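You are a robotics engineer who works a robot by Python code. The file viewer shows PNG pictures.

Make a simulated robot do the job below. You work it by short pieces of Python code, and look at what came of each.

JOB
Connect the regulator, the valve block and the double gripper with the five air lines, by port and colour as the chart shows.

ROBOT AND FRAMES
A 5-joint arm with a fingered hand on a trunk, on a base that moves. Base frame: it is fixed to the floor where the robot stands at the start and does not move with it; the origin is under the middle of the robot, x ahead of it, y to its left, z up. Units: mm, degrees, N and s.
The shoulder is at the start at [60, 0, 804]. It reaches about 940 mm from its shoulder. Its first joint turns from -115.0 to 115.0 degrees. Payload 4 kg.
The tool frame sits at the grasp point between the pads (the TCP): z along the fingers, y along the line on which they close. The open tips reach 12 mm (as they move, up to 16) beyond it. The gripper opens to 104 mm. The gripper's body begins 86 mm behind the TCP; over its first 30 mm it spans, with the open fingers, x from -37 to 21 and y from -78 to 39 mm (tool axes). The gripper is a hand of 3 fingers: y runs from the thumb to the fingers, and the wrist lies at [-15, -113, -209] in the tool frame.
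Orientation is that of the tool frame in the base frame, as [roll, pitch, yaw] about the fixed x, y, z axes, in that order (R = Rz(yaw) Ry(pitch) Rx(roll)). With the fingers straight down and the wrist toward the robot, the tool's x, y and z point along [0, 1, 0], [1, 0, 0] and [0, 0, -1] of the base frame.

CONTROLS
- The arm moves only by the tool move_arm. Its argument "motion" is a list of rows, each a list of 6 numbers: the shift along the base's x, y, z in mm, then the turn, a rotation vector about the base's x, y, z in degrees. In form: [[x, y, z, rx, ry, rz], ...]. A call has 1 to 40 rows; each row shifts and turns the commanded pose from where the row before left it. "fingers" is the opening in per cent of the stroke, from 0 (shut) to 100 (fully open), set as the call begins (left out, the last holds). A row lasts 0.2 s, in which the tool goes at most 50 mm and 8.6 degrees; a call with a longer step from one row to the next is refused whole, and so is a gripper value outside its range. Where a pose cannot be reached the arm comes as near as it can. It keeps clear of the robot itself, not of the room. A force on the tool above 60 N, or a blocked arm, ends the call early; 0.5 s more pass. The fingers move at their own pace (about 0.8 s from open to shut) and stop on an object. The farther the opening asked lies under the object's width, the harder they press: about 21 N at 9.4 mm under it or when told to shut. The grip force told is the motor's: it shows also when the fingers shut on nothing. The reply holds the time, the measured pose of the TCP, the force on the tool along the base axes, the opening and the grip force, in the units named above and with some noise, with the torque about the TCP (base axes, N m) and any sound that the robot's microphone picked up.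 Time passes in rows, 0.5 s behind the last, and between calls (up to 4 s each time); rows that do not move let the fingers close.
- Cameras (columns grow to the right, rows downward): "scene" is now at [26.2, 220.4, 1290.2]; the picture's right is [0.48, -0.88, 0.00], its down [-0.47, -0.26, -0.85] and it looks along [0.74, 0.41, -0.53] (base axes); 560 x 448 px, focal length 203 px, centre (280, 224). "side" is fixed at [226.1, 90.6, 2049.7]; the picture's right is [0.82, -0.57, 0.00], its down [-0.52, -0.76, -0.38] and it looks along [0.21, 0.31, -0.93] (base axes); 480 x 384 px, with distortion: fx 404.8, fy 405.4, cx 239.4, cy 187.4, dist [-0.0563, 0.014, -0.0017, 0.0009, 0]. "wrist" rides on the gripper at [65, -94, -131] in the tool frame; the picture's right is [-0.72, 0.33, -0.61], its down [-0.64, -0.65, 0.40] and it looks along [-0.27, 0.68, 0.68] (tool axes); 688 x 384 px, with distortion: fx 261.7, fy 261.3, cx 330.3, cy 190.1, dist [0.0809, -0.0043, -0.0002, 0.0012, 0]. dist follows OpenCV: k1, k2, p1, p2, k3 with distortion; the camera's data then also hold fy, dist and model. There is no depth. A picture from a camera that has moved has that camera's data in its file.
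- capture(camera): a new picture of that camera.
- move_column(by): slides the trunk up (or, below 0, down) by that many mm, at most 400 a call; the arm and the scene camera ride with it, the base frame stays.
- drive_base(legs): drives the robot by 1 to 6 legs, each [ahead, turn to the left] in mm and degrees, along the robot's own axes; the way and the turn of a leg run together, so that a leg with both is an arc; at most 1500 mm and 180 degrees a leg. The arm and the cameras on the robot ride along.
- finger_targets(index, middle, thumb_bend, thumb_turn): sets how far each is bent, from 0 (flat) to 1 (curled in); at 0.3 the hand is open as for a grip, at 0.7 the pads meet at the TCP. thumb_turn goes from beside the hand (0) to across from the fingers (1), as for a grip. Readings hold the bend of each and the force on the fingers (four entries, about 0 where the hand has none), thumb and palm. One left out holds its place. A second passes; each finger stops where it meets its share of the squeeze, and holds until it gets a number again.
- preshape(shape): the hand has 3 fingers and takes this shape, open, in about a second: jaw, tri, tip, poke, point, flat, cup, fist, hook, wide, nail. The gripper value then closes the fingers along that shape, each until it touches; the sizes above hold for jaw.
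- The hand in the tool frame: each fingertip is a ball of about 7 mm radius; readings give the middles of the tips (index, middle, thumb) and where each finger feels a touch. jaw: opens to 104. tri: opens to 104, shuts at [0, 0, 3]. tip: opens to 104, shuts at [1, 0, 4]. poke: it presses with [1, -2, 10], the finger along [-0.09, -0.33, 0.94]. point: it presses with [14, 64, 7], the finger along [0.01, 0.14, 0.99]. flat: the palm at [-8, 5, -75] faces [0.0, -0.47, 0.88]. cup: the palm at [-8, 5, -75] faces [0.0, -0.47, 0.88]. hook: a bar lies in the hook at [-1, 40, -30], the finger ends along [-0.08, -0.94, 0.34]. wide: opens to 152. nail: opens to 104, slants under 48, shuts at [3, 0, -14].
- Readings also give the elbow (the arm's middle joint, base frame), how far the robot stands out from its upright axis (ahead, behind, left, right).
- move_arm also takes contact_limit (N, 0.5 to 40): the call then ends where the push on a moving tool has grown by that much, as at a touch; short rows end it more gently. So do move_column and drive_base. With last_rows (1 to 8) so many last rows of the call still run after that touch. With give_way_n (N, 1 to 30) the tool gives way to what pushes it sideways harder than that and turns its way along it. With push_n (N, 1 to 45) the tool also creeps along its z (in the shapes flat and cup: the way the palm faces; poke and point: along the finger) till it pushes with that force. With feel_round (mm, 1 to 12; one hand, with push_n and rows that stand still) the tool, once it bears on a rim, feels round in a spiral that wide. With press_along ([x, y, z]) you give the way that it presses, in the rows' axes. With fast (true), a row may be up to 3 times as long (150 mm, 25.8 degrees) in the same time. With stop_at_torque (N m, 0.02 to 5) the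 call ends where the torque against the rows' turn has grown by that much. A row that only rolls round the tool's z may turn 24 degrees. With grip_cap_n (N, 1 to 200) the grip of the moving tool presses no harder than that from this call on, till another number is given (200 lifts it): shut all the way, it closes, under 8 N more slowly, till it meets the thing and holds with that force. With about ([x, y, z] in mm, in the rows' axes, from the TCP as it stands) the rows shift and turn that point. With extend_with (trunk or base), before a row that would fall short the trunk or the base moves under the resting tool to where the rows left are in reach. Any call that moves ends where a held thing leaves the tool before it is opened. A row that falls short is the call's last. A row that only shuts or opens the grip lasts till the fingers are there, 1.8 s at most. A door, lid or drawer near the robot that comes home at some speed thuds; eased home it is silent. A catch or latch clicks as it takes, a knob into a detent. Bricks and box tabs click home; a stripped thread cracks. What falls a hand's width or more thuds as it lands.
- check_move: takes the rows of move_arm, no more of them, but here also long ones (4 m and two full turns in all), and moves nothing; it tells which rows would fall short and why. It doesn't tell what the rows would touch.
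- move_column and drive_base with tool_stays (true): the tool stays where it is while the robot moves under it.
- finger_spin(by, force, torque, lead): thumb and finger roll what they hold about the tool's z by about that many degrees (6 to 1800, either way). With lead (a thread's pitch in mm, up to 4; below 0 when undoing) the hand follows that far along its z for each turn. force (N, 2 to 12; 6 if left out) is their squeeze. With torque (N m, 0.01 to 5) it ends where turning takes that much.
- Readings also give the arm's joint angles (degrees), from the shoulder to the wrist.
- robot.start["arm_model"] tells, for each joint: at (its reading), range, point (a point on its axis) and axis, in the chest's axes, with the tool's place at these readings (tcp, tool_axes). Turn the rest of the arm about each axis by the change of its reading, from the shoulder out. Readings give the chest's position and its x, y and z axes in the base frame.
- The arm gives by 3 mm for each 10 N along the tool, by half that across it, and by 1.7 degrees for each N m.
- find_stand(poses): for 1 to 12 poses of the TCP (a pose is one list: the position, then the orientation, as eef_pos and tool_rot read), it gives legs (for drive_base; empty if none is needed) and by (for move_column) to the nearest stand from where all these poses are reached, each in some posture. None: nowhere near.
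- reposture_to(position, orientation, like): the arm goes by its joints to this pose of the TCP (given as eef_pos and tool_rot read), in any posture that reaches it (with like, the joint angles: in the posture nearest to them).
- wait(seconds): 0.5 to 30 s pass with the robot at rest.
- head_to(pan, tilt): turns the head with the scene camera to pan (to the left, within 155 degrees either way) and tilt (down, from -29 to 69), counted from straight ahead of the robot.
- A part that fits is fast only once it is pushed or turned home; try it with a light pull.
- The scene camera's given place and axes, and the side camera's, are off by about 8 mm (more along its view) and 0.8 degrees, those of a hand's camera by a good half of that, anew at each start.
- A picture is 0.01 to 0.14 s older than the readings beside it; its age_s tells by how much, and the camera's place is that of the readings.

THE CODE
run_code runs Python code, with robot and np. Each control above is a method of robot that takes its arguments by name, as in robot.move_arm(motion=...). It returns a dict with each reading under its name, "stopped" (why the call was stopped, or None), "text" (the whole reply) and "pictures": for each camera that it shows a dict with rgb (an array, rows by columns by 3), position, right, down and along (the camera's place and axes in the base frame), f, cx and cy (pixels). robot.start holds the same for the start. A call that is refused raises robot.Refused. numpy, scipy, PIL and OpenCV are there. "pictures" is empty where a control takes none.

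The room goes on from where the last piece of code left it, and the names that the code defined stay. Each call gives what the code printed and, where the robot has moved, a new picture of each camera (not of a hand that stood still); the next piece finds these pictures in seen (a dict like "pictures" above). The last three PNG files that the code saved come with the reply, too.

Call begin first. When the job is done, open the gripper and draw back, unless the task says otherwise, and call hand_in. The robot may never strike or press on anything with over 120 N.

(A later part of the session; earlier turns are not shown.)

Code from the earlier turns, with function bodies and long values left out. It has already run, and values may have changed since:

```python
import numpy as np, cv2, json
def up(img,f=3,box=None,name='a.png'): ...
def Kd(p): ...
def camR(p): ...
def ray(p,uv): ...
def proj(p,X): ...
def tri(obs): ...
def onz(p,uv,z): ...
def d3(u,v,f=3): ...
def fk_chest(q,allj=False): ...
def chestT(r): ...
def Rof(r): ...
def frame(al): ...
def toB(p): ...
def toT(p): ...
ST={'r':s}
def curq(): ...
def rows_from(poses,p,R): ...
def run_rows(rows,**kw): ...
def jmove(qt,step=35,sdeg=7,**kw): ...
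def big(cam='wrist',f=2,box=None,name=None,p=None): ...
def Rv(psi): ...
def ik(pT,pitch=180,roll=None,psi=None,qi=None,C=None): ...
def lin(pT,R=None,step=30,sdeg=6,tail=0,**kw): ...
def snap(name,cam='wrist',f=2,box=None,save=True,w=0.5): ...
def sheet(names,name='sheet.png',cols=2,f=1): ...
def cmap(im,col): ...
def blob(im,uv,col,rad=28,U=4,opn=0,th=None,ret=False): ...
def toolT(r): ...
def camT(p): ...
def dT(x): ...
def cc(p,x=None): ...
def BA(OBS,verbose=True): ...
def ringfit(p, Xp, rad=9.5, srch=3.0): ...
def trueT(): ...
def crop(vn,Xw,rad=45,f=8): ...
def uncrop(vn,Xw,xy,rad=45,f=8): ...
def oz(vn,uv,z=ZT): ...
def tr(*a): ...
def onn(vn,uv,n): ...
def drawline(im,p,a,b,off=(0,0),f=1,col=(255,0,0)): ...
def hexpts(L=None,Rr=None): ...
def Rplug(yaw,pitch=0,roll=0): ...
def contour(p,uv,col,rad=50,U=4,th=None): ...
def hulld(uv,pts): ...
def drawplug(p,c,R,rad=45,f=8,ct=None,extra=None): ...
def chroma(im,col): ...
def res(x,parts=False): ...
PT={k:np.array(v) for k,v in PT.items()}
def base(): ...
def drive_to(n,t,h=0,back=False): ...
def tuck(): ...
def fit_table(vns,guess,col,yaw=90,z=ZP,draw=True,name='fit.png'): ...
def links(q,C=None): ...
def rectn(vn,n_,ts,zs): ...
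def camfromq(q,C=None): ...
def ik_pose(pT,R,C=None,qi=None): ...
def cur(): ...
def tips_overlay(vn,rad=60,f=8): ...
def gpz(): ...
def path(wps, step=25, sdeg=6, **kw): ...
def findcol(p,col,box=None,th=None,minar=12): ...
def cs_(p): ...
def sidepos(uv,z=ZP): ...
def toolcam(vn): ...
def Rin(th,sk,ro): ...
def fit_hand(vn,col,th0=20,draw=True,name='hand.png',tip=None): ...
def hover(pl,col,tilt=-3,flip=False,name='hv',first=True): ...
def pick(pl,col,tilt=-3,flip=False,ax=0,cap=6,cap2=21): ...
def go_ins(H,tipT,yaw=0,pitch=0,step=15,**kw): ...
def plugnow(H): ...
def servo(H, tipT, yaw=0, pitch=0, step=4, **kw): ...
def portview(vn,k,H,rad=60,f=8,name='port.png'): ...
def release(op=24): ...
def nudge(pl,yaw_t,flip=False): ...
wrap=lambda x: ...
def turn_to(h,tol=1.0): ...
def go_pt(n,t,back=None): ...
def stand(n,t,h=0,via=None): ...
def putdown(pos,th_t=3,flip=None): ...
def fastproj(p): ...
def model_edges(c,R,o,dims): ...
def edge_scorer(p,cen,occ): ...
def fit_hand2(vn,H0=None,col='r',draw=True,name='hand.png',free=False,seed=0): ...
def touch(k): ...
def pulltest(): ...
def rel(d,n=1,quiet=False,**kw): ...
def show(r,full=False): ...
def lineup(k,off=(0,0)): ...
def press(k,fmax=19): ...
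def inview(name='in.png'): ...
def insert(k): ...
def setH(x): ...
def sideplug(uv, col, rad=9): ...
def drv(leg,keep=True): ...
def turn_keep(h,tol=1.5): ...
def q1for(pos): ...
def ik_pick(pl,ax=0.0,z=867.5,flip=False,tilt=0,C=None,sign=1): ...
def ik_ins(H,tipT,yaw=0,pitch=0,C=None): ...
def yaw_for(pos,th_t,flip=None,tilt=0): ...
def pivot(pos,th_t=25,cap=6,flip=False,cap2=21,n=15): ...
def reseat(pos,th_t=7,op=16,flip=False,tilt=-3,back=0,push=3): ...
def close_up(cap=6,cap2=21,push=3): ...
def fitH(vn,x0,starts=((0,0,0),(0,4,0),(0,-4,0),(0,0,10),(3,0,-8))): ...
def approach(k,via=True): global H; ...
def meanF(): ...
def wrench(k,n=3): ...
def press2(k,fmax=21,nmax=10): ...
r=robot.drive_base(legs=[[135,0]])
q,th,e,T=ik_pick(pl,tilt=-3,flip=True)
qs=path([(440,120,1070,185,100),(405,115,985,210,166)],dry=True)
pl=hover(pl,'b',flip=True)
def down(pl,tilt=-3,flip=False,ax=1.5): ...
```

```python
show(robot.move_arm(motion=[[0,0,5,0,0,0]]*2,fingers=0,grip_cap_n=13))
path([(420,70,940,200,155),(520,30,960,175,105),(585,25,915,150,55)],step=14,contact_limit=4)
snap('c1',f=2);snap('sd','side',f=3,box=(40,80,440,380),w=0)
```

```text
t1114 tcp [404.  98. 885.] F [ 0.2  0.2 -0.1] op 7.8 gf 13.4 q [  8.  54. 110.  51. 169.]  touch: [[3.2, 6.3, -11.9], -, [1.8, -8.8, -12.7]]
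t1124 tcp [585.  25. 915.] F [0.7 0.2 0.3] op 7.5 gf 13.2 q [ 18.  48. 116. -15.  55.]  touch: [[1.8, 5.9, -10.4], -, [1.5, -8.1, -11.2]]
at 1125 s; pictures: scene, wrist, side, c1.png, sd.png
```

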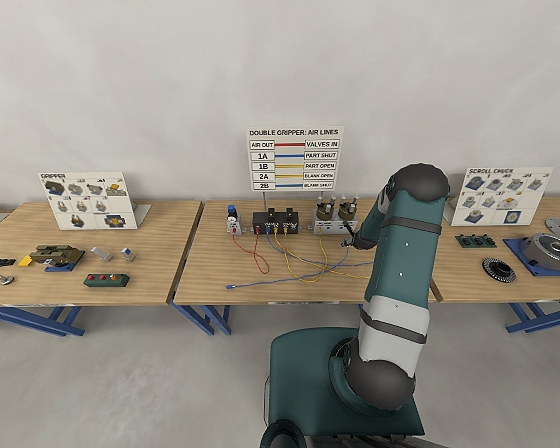

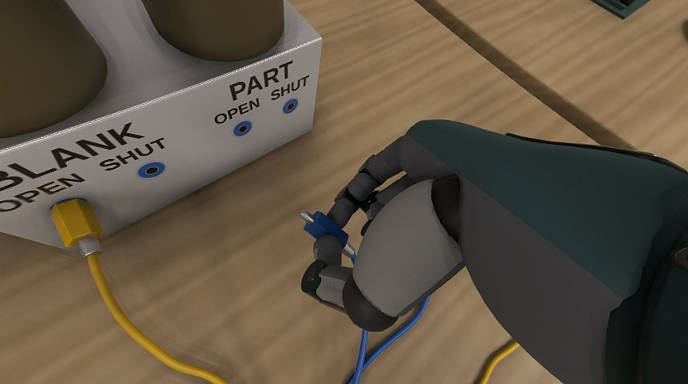

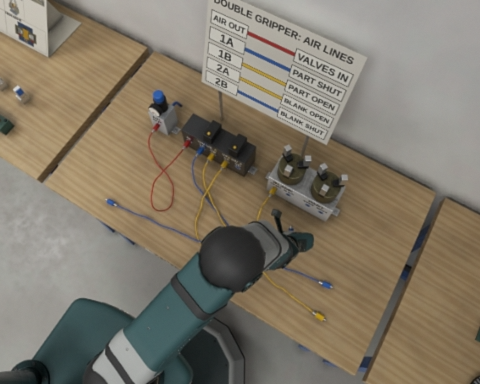

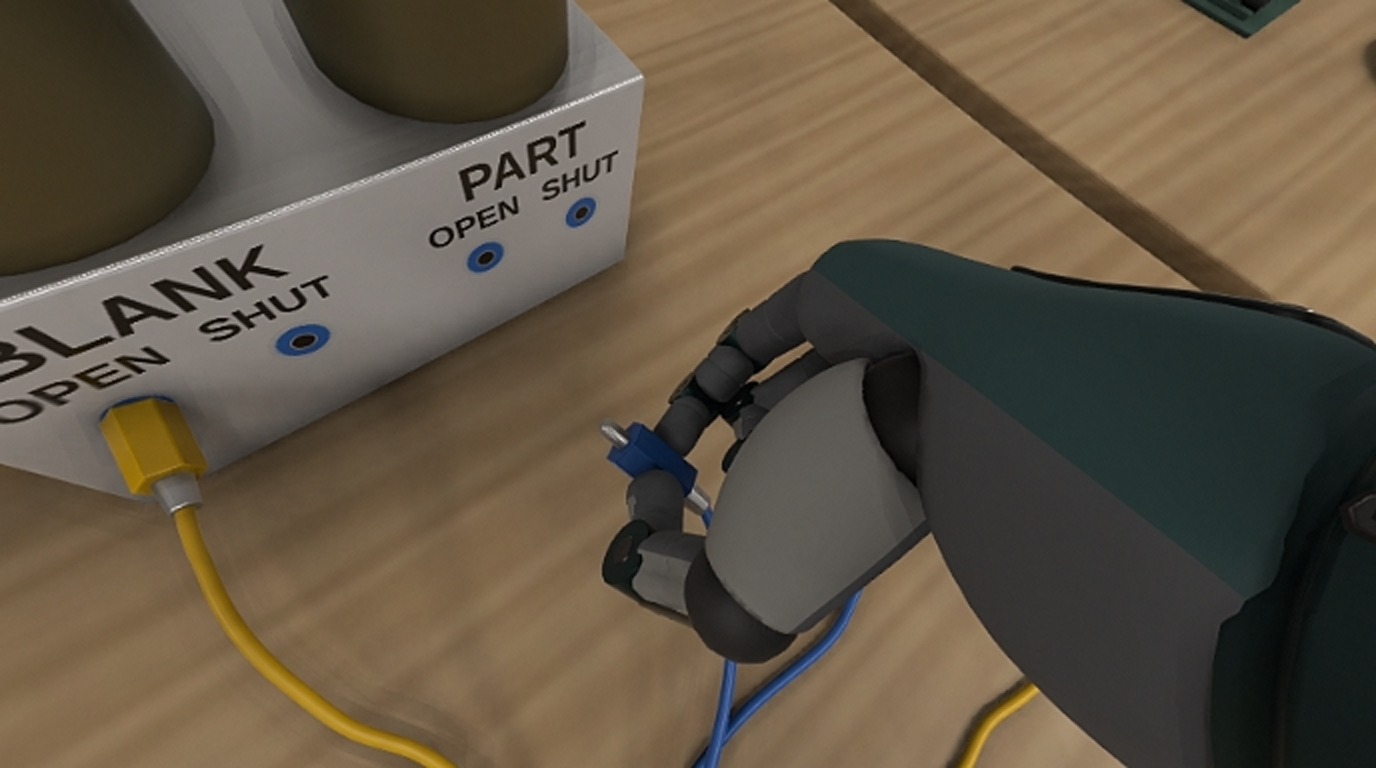

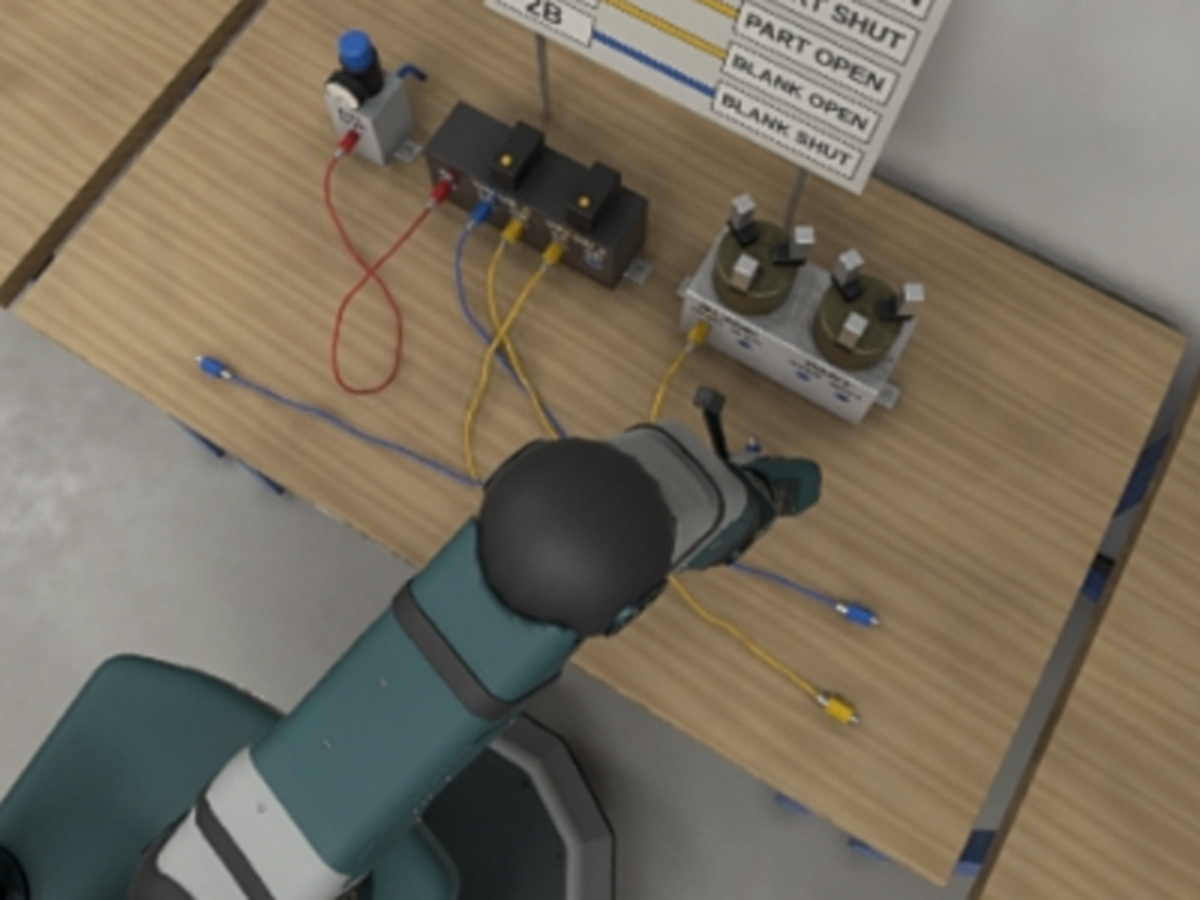

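```python
reseat([592,25],th_t=11,op=14)
g=gpz();pl=fit_table(['pk1'],[g[0],g[1]],'b',yaw=55);print(g,pl)
```

```text
yaw 58.2195857213413 [ 16.56  58.73 110.37 -24.57  19.13] 10.99999999725128 [ 0. -0.  0.  0. -0.]
t1127 tcp [591.  25. 880.] F [ 0.2 -0.2 -0.8] op 6.6 gf 12.7 q [ 17.  54. 113. -22.  19.]  touch: [[4.6, 5.1, -9.4], -, [3.1, -9.0, -11.5]]
t1128 tcp [592.  25. 864.] F [-0.  -0.3 -0.9] op 6.6 gf 13.1 q [ 16.  57. 111. -23.  19.]  touch: [[3.9, 4.8, -9.6], -, [3.6, -8.9, -11.4]]
t1131 tcp [592.  23. 857.] F [0.1 1.5 1.8] op 7.8 gf 3.9 q [ 17.  58. 110. -24.  19.] stopped in row 10: the force on the tool changed by as much as was ask touch: [[1.5, 4.8, -9.7], -, [3.0, -9.2, -11.8]]
[590.61  23.42 870.97]
t1132 tcp [591.  25. 856.] F [-1.4 -0.  -0.3] op 14.2 gf 0.1 q [ 17.  58. 110. -24.  19.]  
t1133 tcp [592.  24. 854.] F [-0.9  0.1  1.1] op 14.6 gf 0.1 q [ 17.  59. 110. -24.  19.] stopped in row 5: the force on the tool changed by as much as was aske touch: [[2.1, 12.1, -10.0], -, [1.1, -11.0, -13.0]]
[591.85  24.65 868.2 ]
plug [595.05  29.88  40.39] med res 0.70
[591.85  24.65 868.2 ] [595.05  29.88  40.39]
at 1133 s; pictures: scene, wrist, side, tips.png, fit.png
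```

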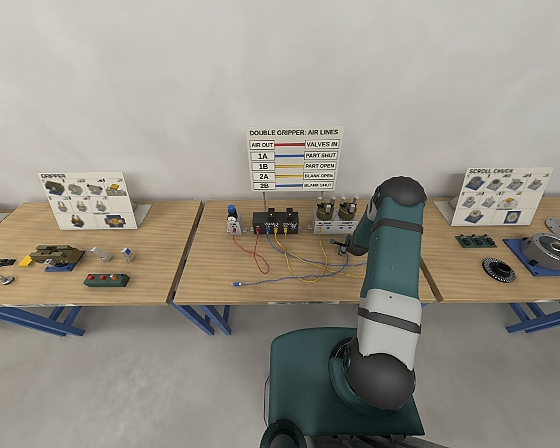

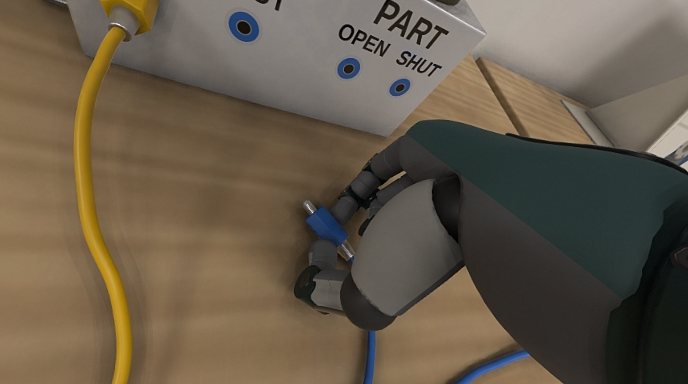

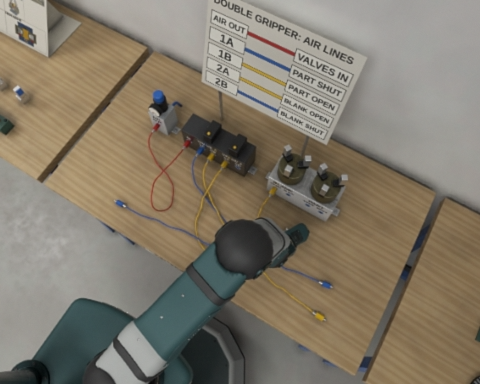

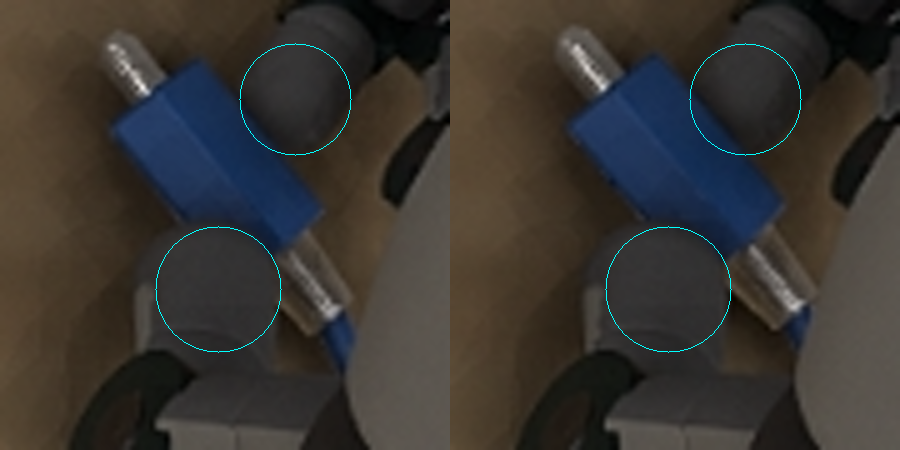

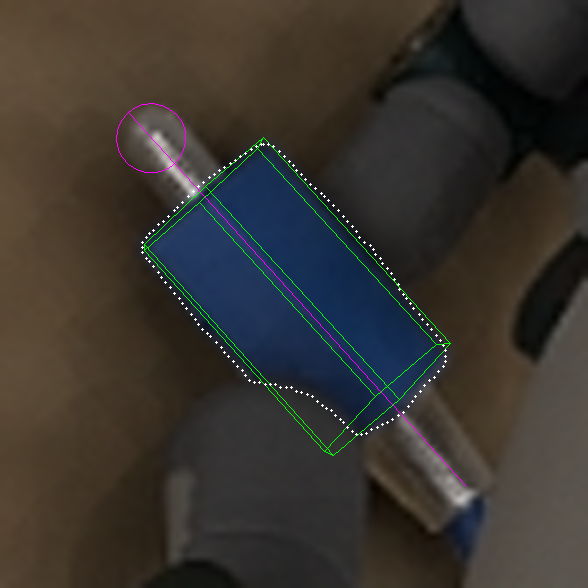

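```python
def recenter(pl,th=13,ax=1.5):
    y=yaw_for(pl[:2],th,False,-3);q,th,e,T=ik_pick([pl[0],pl[1],y],tilt=-3,ax=ax,z=870.0);print(y,q,th)
    lin(toT(T[:3,3]),R=T[:3,:3],step=2,sdeg=2,contact_limit=3)
    r=show(robot.move_arm(motion=[[0,0,-1.0,0,0,0]]*7,contact_limit=2.5));print(gpz())
recenter(pl,14)
close_up(push=3.5)
H=fitH('pk2',[7,-2.3,-14,13,0,36])
```

```text
54.849783760783474 [ 16.28  58.66 110.94 -25.91  23.82] 13.880197261919076
t1134 tcp [596.  30. 856.] F [-0.7  0.6 -0.6] op 16.0 gf 0.1 q [ 16.  59. 111. -26.  24.]  
t1136 tcp [595.  29. 854.] F [-0.1  0.3  1.7] op 15.0 gf 0.0 q [ 16.  59. 110. -26.  24.] stopped in row 5: the force on the tool changed by as much as was aske touch: [[0.9, 12.6, -10.9], -, [-0.5, -8.4, -12.8]]
[593.49  28.8  868.12]
t1138 tcp [595.  30. 853.] F [-1.2  0.   3.6] op 14.2 gf 5.8 q [ 16.  59. 110. -26.  24.]  touch: [[2.3, 10.4, -12.0], -, [0.4, -8.4, -12.8]]
[594.99  29.19 867.56]
t1139 tcp [595.  29. 860.] F [-0.7  0.7 -0.5] op 12.3 gf 3.2 q [ 16.  58. 111. -25.  24.]  touch: [[4.1, 7.4, -13.1], -, [0.3, -7.1, -12.8]]
t1140 tcp [595.  29. 860.] F [ 0.9  0.3 -0.3] op 10.9 gf 9.3 q [ 16.  58. 111. -25.  24.]  touch: [[2.3, 8.5, -11.9], -, [0.8, -7.3, -12.6]]
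t1140 tcp [596.  30. 875.] F [ 0.1 -0.3 -1.2] op 10.2 gf 9.2 q [ 16.  56. 112. -24.  24.]  touch: [[3.4, 6.4, -11.1], -, [1.0, -7.1, -11.9]]
[6.5, 0.1, 0.0, 0.0, 6.7, 0.0]
   pk2 [  6.2  -1.1 -10.8  15.9   6.9  59. ] tip [26.6  1.5 -5. ] score 0.445
   pk2 [  6.2  -1.1 -11.   15.7   6.   54.8] tip [26.7  1.1 -5.2] score 0.444
   pk2 [  6.2  -1.1 -11.   15.7   6.   55. ] tip [26.7  1.1 -5.2] score 0.444
at 1141 s; pictures: scene, wrist, side, tips.png, hand.png
```

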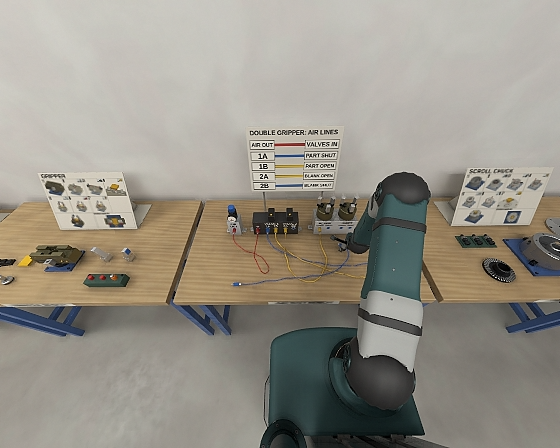

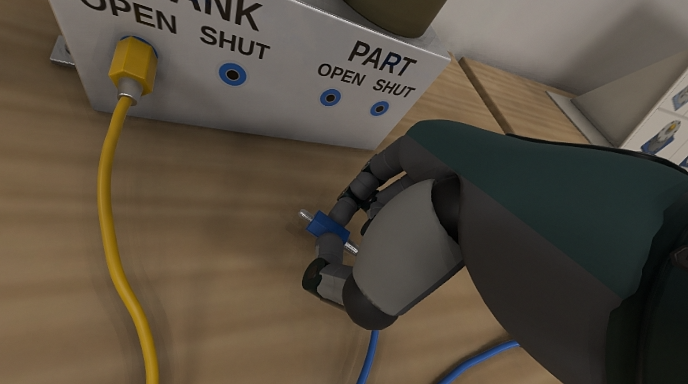

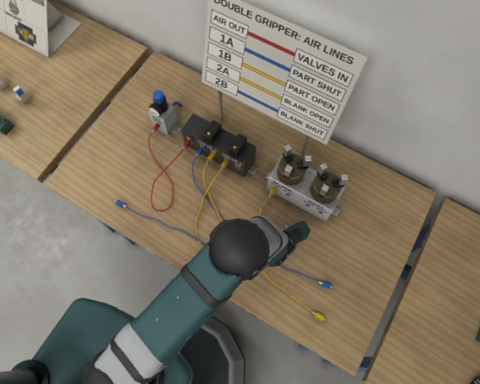

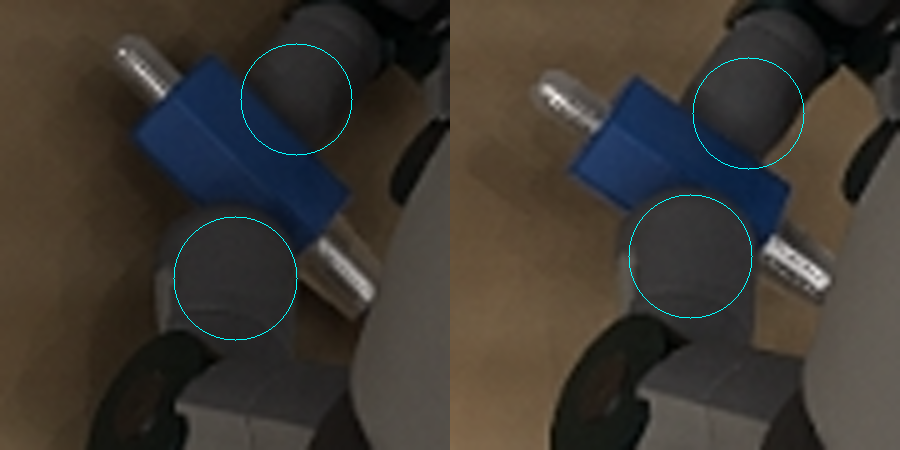

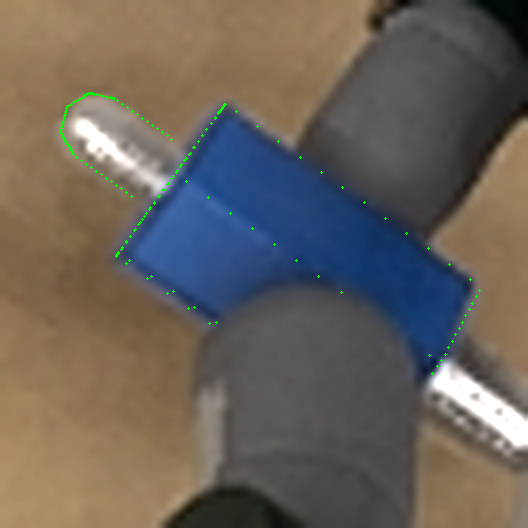

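```python
def rollseat(pos,th_t=12,drag=5,cap=4,push=4,tilt=-3):
    y=yaw_for(pos,th_t,False,tilt);q,th,e,T=ik_pick([pos[0],pos[1],y],tilt=tilt);pp=toT(T[:3,3]);print('yaw',y,q,th)
    path([(*(pp+[0,0,22]),q[1]+q[2]+q[3],q[4])],step=10)
    lin(pp+[0,0,10],R=T[:3,:3],step=4,contact_limit=3)
    r=show(robot.move_arm(motion=[[0,0,-1.0,0,0,0]]*13,contact_limit=3,fingers=0,grip_cap_n=cap));print(gpz())
    snap('pk0',save=False,w=0)
    d=-T[:3,1]*[1,1,0];d=d/np.linalg.norm(d)*drag/5
    r=show(robot.move_arm(motion=[[0]*6]*2+[[float(d[0]),float(d[1]),0,0,0,0]]*5,push_n=push));print(gpz())
    snap('pk1',save=False,w=0)
    sheet([tips_overlay(v,rad=45,f=5) for v in('pk0','pk1')],'tips.png',cols=2)
rollseat([595,25],th_t=13)
H=fitH('pk1',[6,-2,-13,13,2,42])
```

```text
yaw 55.638905457130065 [ 16.58  59.04 110.21 -25.3   22.41] 12.999999989925836
t1141 tcp [594.  26. 874.] F [ 0.3  0.3 -0.4] op 10.1 gf 9.5 q [ 17.  55. 112. -24.  23.]  touch: [[3.3, 7.1, -11.4], -, [0.6, -7.1, -11.8]]
t1142 tcp [597.  27. 863.] F [-0.1  0.4  0.8] op 10.1 gf 9.4 q [ 16.  57. 111. -24.  23.]  touch: [[2.6, 6.7, -11.5], -, [1.0, -7.1, -12.1]]
t1145 tcp [596.  29. 857.] F [0.9 0.6 2.2] op 10.1 gf 3.2 q [ 16.  58. 110. -25.  23.] stopped in row 9: the force on the tool changed by as much as was aske touch: [[2.3, 6.8, -10.3], -, [3.3, -7.5, -11.4]]
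[595.27  24.43 871.79]
t1146 tcp [592.  29. 855.] F [ 0.6 -2.3  1.9] op 10.8 gf 4.7 q [ 16.  58. 111. -26.  23.]  touch: [[2.6, 7.0, -11.4], -, [2.0, -7.3, -11.4]]
[589.68  27.22 872.16]
   pk1 [  6.2  -1.6 -10.9  17.    6.3  52.8] tip [26.5  0.8 -4.7] score 0.419
   pk1 [  6.2  -1.6 -10.9  17.    6.3  52.8] tip [26.5  0.8 -4.7] score 0.419
   pk1 [  6.2  -1.6 -11.   17.    6.4  52.7] tip [26.5  0.8 -4.7] score 0.419
at 1146 s; pictures: scene, wrist, side, tips.png, hand.png
```

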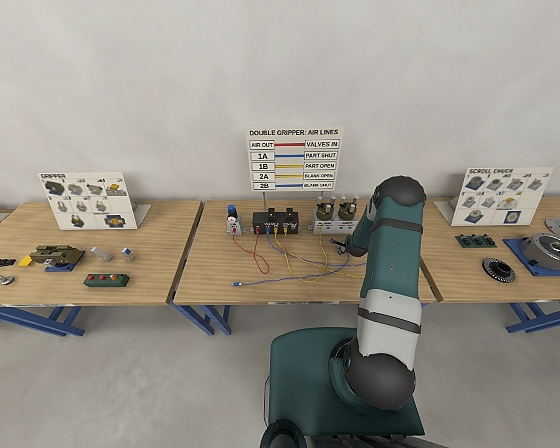

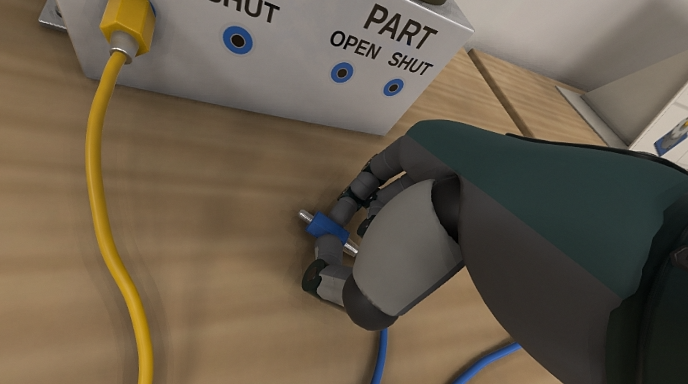

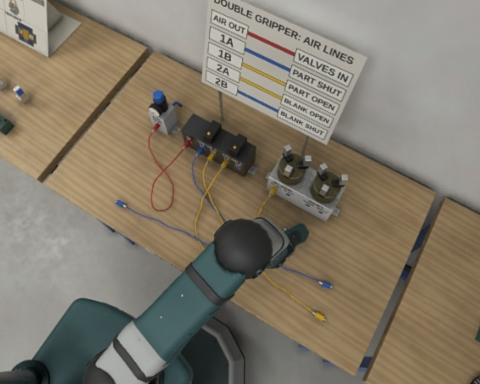

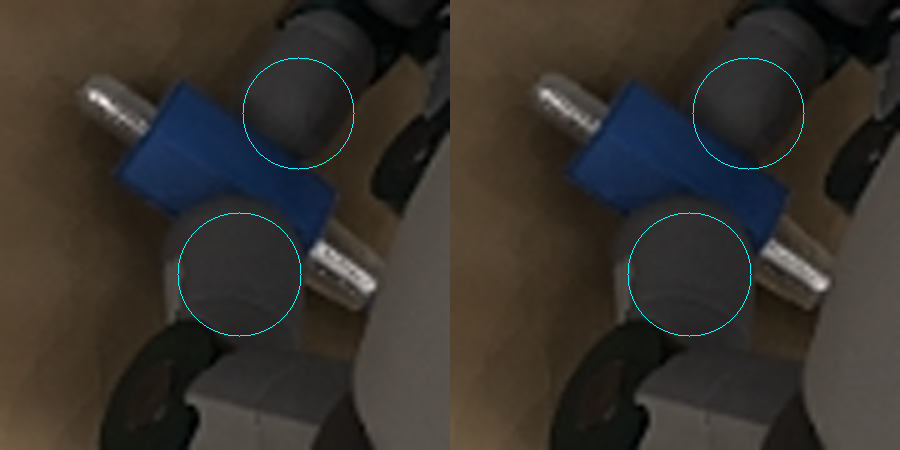

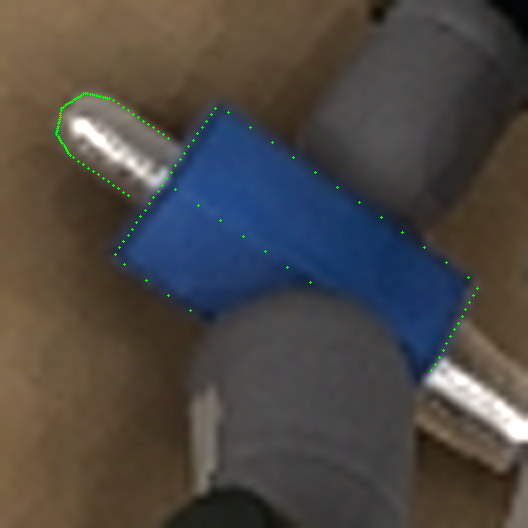

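```python
show(robot.move_arm(motion=[[0,0,4,0,0,0]]*4,fingers=0,grip_cap_n=14))
y=yaw_for([585,70],-8,False,-3);q,th,e,T=ik_pick([585,70,y],tilt=-3);pp=toT(T[:3,3]);print(y,q)
path([(*(pp+[0,0,20]),q[1]+q[2]+q[3],q[4])],step=8,contact_limit=3)
reseat([592,55],th_t=6,op=15)
g=gpz();pl=fit_table(['pk1'],[g[0],g[1]],'b',yaw=60);print(g,pl)
```

```text
t1148 tcp [591.  32. 872.] F [-0.  -0.8  0.4] op 9.4 gf 10.6 q [ 16.  56. 113. -24.  23.]  touch: [[2.9, 6.7, -9.6], -, [0.2, -7.0, -8.3]]
90.92360491134413 [ 10.27  57.32 111.84 -23.95 -14.08]
t1150 tcp [584.  64. 871.] F [ 0.3  0.3 -0.9] op 9.4 gf 10.1 q [ 10.  54. 113. -22. -14.]  touch: [[3.2, 6.6, -9.6], -, [1.7, -6.5, -9.7]]
yaw 68.4397434224043 [ 13.05  58.09 110.69 -23.23  10.63] 6.000000000738572 [-0.  0.  0.  0.  0.]
t1151 tcp [591.  55. 880.] F [-0.1 -0.9 -0.4] op 9.4 gf 10.6 q [ 13.  54. 113. -21.  11.]  touch: [[2.9, 7.4, -9.5], -, [0.6, -7.1, -8.8]]
t1152 tcp [593.  55. 866.] F [ 0.9  0.6 -0.9] op 9.4 gf 9.8 q [ 13.  56. 111. -22.  11.]  touch: [[3.0, 6.9, -9.6], -, [1.2, -7.0, -8.4]]
t1155 tcp [591.  54. 858.] F [ 0.3 -0.9  1.4] op 10.4 gf 3.1 q [ 13.  57. 111. -23.  11.] stopped in row 10: the force on the tool changed by as much as was ask touch: [[1.7, 6.3, -9.9], -, [-0.3, -7.7, -10.0]]
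[592.32  54.24 871.65]
t1156 tcp [591.  54. 857.] F [-0.   0.7  0.4] op 16.2 gf 0.0 q [ 13.  57. 111. -23.  10.]  
t1158 tcp [591.  53. 853.] F [0.7 0.7 0.2] op 15.8 gf 0.0 q [ 13.  58. 111. -23.  10.] stopped in row 6: the force on the tool changed by as much as was aske touch: [[2.5, 15.8, -8.3], -, -]
[592.32  54.47 869.78]
plug [596.35  57.73  53.26] med res 0.83
[592.32  54.47 869.78] [596.35  57.73  53.26]
at 1158 s; pictures: scene, wrist, side, tips.png, fit.png
```

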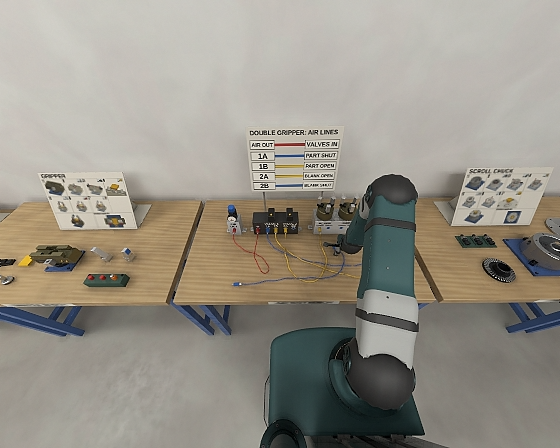

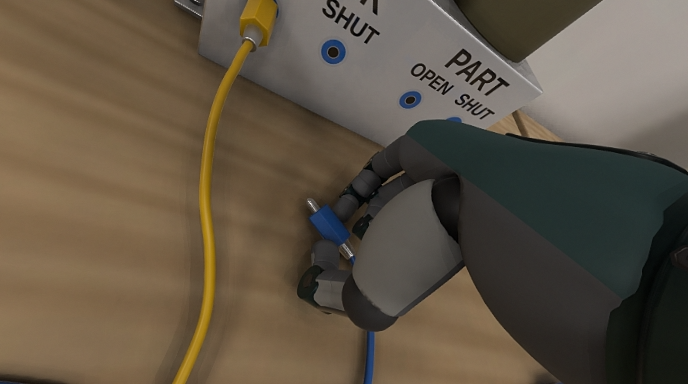

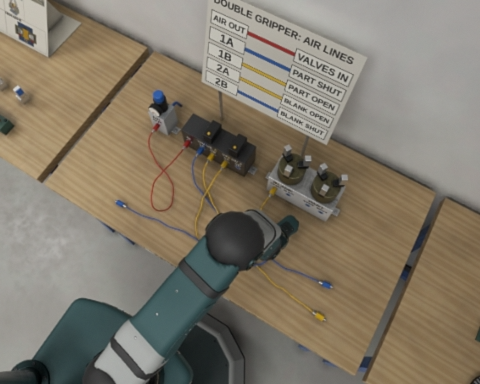

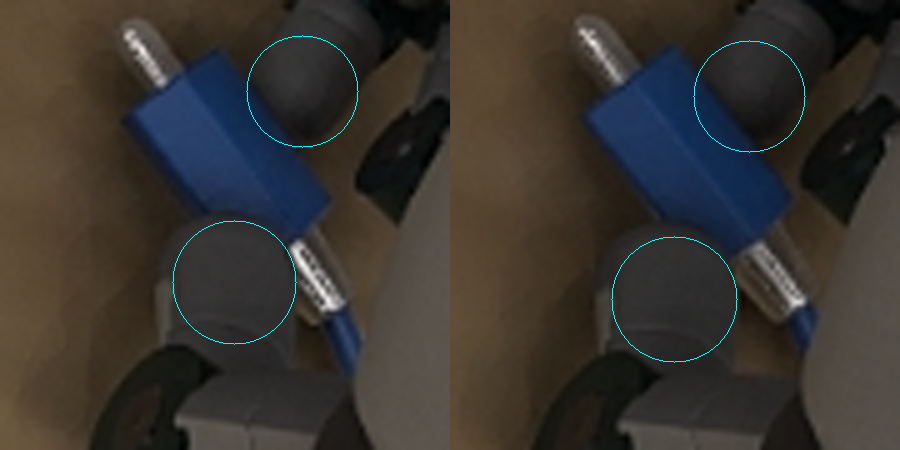

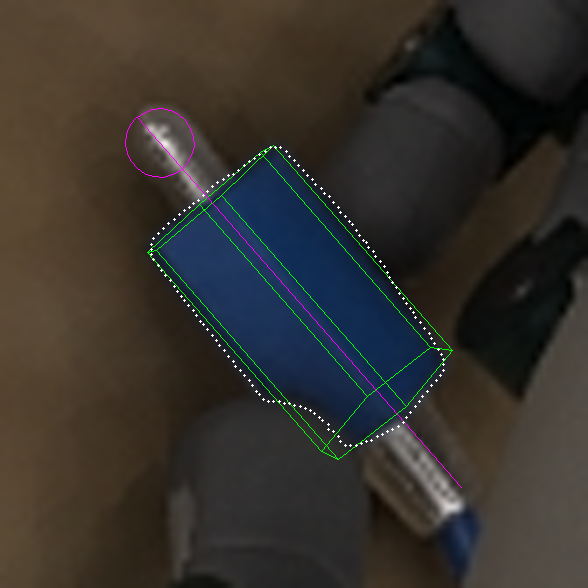

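```python
show(robot.move_arm(motion=[[0,0,1,0,0,0]]*2,fingers=28))
show(robot.move_arm(motion=[[0,0,6,0,0,0]]*4))
p=toT(cur()[0]);path([(p[0]-15,p[1]-18,p[2]+8,None,None)],step=8)
snap('hv',save=False);pl=fit_table(['hv'],pl,'b',yaw=pl[2])
b=base()
for bn,bt in [(20,350),(80,350),(80,420),(120,420),(120,480)]:
    d=np.array([b[0]-bn,b[1]-bt])
    q,th,e,T=ik_pick([pl[0]+d[0],pl[1]+d[1],pl[2]],tilt=-3)
    out=[]
    for g in (75,0):
        q2,e2,T2=ik_ins(setH([7,-2,-15,23,-3,33]),PT['BS']+[d[0]-g+10,d[1],0],0,0);out.append((q2.round(0),round(float(e2),2)))
    print(bn,bt,'pick',q.round(0),round(th,1),np.abs(e).max().round(1),out,{k:(v-np.r_[d,0]).round(0) for k,v in links(q2).items() if k in('wr','cam')})
```

```text
t1159 tcp [591.  53. 854.] F [-1.3  0.3  0.1] op 31.3 gf 0.0 q [ 13.  58. 111. -23.  10.]  
t1160 tcp [590.  54. 879.] F [0.2 0.  0.1] op 29.4 gf 0.0 q [ 13.  54. 113. -21.  10.]  
t1161 tcp [576.  36. 887.] F [ 0.  -1.1 -0.2] op 29.4 gf 0.1 q [ 16.  52. 116. -22.  11.]  
plug [599.26  54.65  37.63] med res 0.66
20 350 pick [ 32.  63.  97. -17.  25.] 14.9 0.0 [(array([30., 57., 96.,  9., 75.]), 0.0), (array([26., 64., 78., 20., 79.]), 0.0)] {'wr': array([ 589.,   96., 1116.]), 'cam': array([ 692.,   96., 1069.])}
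80 350 pick [ 35.  60. 107. -23.  21.] 12.3 0.0 [(array([ 33.,  52., 108.,   0.,  72.]), 0.0), (array([29., 58., 93., 11., 76.]), 0.0)] {'wr': array([ 589.,   99., 1116.]), 'cam': array([ 692.,   99., 1069.])}
80 420 pick [ 41.  62.  97. -14.  14.] 8.2 0.0 [(array([ 39.,  55., 100.,   4.,  66.]), 0.0), (array([35., 61., 84., 14., 70.]), 0.0)] {'wr': array([ 589.,  108., 1115.]), 'cam': array([ 692.,  105., 1068.])}
120 420 pick [ 43.  60. 104. -18.  11.] 6.4 0.0 [(array([ 42.,  53., 107.,  -2.,  63.]), 0.0), (array([37., 58., 93.,  9., 68.]), 0.0)] {'wr': array([ 589.,  111., 1115.]), 'cam': array([ 692.,  108., 1068.])}
120 480 pick [ 47.  63.  94. -11.   6.] 3.5 0.0 [(array([ 46.,  56., 100.,   1.,  58.]), 0.0), (array([41., 61., 85., 12., 63.]), 0.0)] {'wr': array([ 589.,  119., 1114.]), 'cam': array([ 692.,  114., 1067.])}
at 1162 s; pictures: scene, wrist, side, fit.png
```

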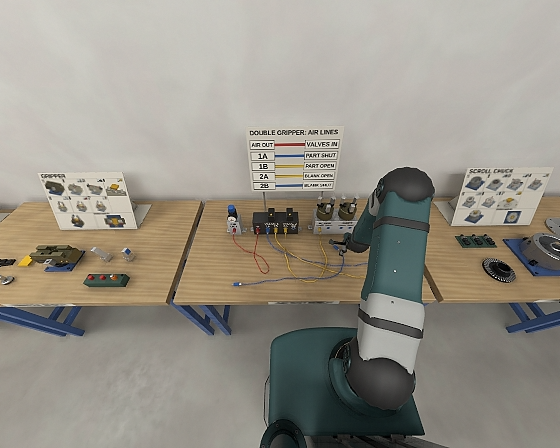

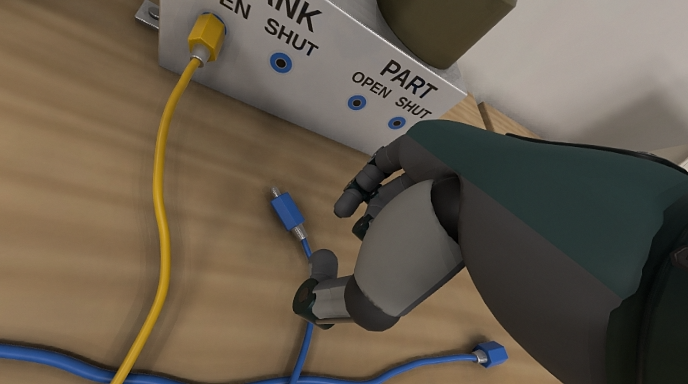

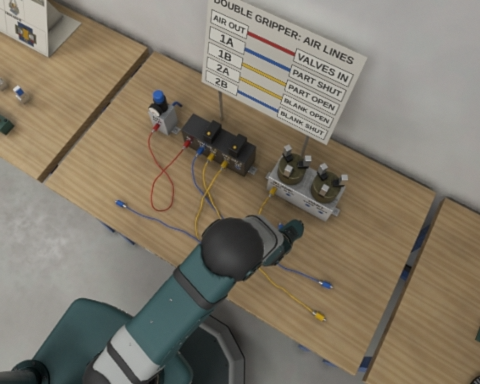

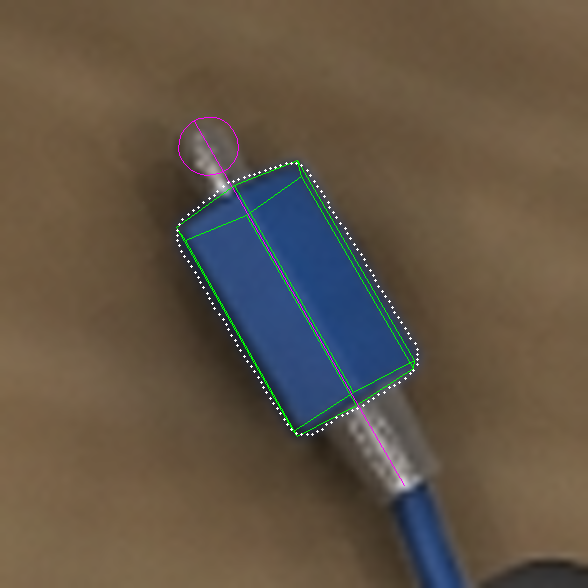

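```python
path([(540,60,1050,160,10)]);jmove([0,15,115,50,0])
stand(120,465,via=15)
show(robot.move_arm(motion=[[0]*6],fingers=25))
path([(520,200,1060,160,5)],step=30)
pl=hover(pl,'b')
```

```text
t1164 tcp [ 538.   61. 1051.] F [ 0.6  0.8 -0.1] op 29.4 gf 0.0 q [ 14.  25. 119.  16.  10.]  
t1165 tcp [ 462.  163. 1138.] F [ 0.6 -1.7 -0.1] op 29.4 gf 0.0 q [  0.  15. 115.  50.  -1.]  
base [ 120.71  468.77    0.07 1257.4 ]
t1179 tcp [ 565.  482. 1139.] F [-0.3  0.3  0.7] op 26.2 gf 0.1 q [  0.  15. 115.  50.  -1.]  
t1182 tcp [ 518.  201. 1060.] F [ 1.  -0.  -0.3] op 26.1 gf 0.1 q [ 41.  20. 126.  14.   5.]  
plan q [ 46.91  62.35  96.25 -12.79   6.92] theta 3.9 err 0.0
t1184 tcp [583.  40. 934.] F [-0.2  0.5  0.6] op 26.1 gf 0.0 q [ 49.  51. 102.  -6.   7.]  
t1186 tcp [582.  41. 886.] F [-0.   0.1  0.4] op 26.1 gf 0.0 q [ 49.  57. 100. -11.   7.]  
plug [600.18  54.22  39.47] med res 0.54
at 1187 s; pictures: scene, wrist, side, fit.png
```

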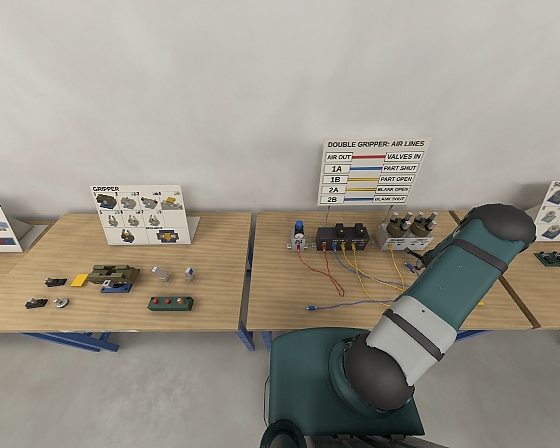

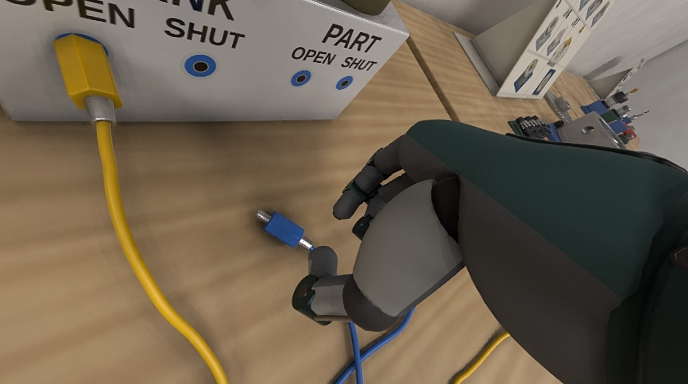

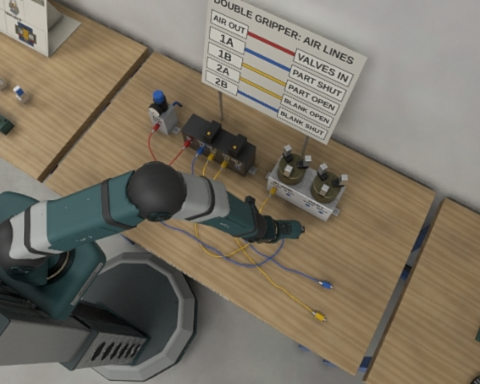

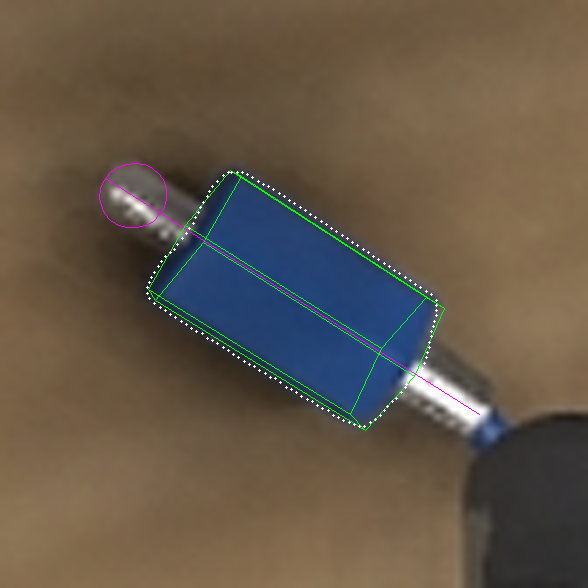

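```python
if down(pl):
    close_up(push=3.2)
    H=fitH('pk2',[5.5,-2.3,-13.8,4,-3,42])
```

```text
theta 2.6 err 0.0
t1188 tcp [596.  56. 869.] F [0.1 0.3 0.4] op 26.1 gf 0.1 q [ 47.  60.  98. -12.   5.]  
t1189 tcp [598.  52. 863.] F [0.3 0.1 0. ] op 26.1 gf 0.0 q [ 47.  61.  97. -11.   5.]  
t1192 tcp [598.  50. 854.] F [ 0.2 -0.7  1.2] op 26.8 gf 0.1 q [ 47.  62.  96. -12.   5.] stopped in row 11: the force on the tool changed by as much as was ask touch: [[4.1, 20.7, -7.4], -, -]
touch at [598.83  50.77 868.22] xy err [-0.19 -2.5 ]
t1194 tcp [598.  50. 854.] F [ 0.2 -0.8  3.7] op 9.8 gf 5.8 q [ 47.  62.  96. -12.   5.]  touch: [[4.5, 9.3, -11.5], -, [2.9, -7.5, -16.8]]
[599.19  50.95 868.07]
t1195 tcp [596.  52. 861.] F [-0.2  1.1  1.3] op 9.7 gf 6.0 q [ 47.  61.  96. -12.   5.]  touch: [[2.5, 6.8, -11.6], -, [3.6, -8.0, -17.2]]
t1196 tcp [596.  52. 861.] F [-0.7 -0.  -0.5] op 8.0 gf 20.5 q [ 47.  61.  96. -12.   5.]  touch: [[3.0, 6.5, -13.1], -, [2.1, -8.1, -15.9]]
t1197 tcp [595.  51. 876.] F [0.1 0.9 0.2] op 7.9 gf 21.2 q [ 47.  59.  98. -11.   5.]  touch: [[3.0, 6.1, -13.2], -, [2.5, -8.4, -17.1]]
[17.9, 0.0, 0.0, 0.0, 17.9, 0.1]
   pk2 [  5.6  -2.  -14.   -0.6  -3.8  23.9] tip [ 27.   -3.4 -14.3] score 0.452
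   pk2 [  5.6  -2.  -14.1  -0.6  -3.8  23.9] tip [ 27.   -3.4 -14.3] score 0.452
   pk2 [  5.6  -2.  -14.1  -0.6  -3.8  23.8] tip [ 27.   -3.4 -14.3] score 0.452
at 1198 s; pictures: scene, wrist, side, tips.png, hand.png
```

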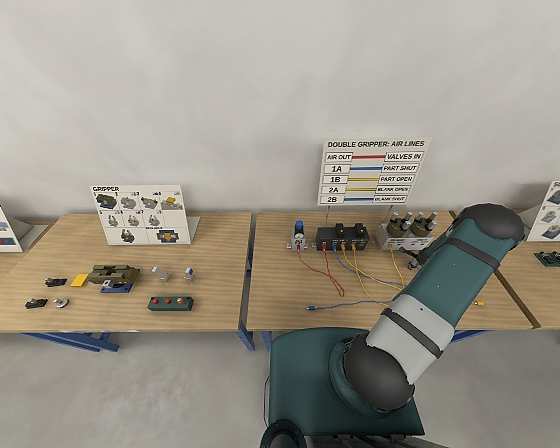

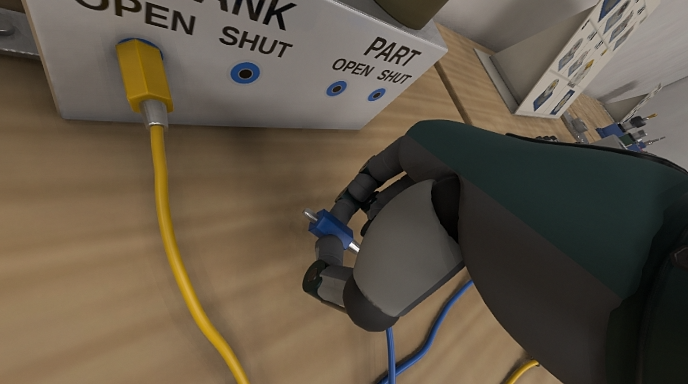

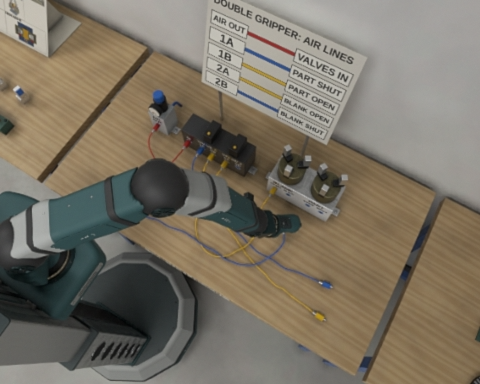

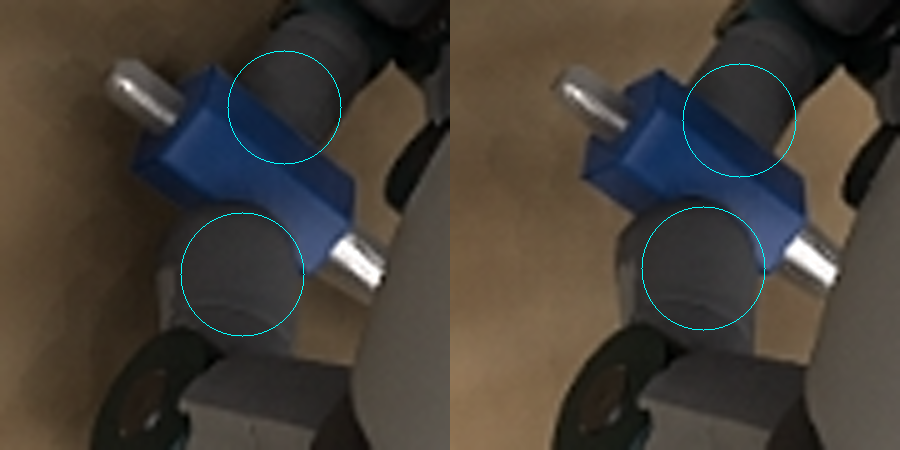

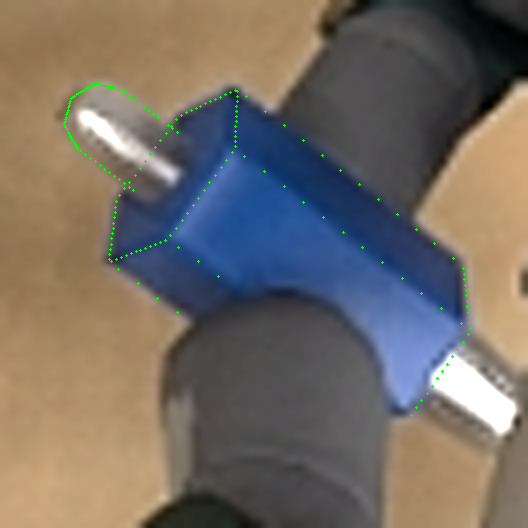

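```python
pivot([600,55],th_t=29,cap=5,n=14)
H=fitH('pv1',[6,-2.3,-14.5,21,-3,28])
```

```text
yaw 9.45895393932271 [ 47.86  64.87 103.26 -33.83  42.64] 29.000000000002153 [ 0.  0. -0.  0. -0.]
t1200 tcp [605.  55. 881.] F [-0.1  0.6 -0.2] op 7.8 gf 21.5 q [ 48.  60. 106. -32.  42.]  touch: [[4.2, 6.5, -12.7], -, [3.1, -7.3, -15.2]]
t1201 tcp [608.  56. 867.] F [-0.7  0.6 -0.6] op 7.8 gf 20.8 q [ 48.  63. 104. -33.  43.]  touch: [[4.6, 5.1, -13.2], -, [2.7, -8.2, -16.6]]
t1205 tcp [608.  55. 854.] F [-0.5  0.1  1.8] op 6.4 gf 4.4 q [ 48.  65. 103. -34.  43.] stopped in row 14: the force on the tool changed by as much as was ask touch: [[4.7, 5.1, -13.3], -, [3.6, -9.4, -12.7]]
[601.33  54.49 867.41]
t1206 tcp [608.  55. 854.] F [0.5 0.2 0.7] op 5.4 gf 21.1 q [ 48.  65. 103. -34.  43.]  touch: [[4.0, 5.2, -13.6], -, [4.4, -8.7, -15.4]]
t1207 tcp [606.  55. 881.] F [ 0.2 -1.   0.2] op 5.0 gf 20.7 q [ 48.  60. 106. -32.  43.]  touch: [[3.8, 4.6, -13.6], -, [3.0, -8.5, -14.2]]
[18.6, 0.1, 0.1, 0.0, 18.6, 0.1]
   pv1 [  6.5  -2.5 -14.8  21.1  -0.6  31.4] tip [26.4 -2.8 -7.1] score 0.487
   pv1 [  6.5  -2.5 -14.8  21.1  -0.6  31.4] tip [26.4 -2.8 -7.1] score 0.487
   pv1 [  6.5  -2.5 -14.8  21.1  -0.6  31.4] tip [26.4 -2.8 -7.1] score 0.487
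at 1208 s; pictures: scene, wrist, side, hand.png
```

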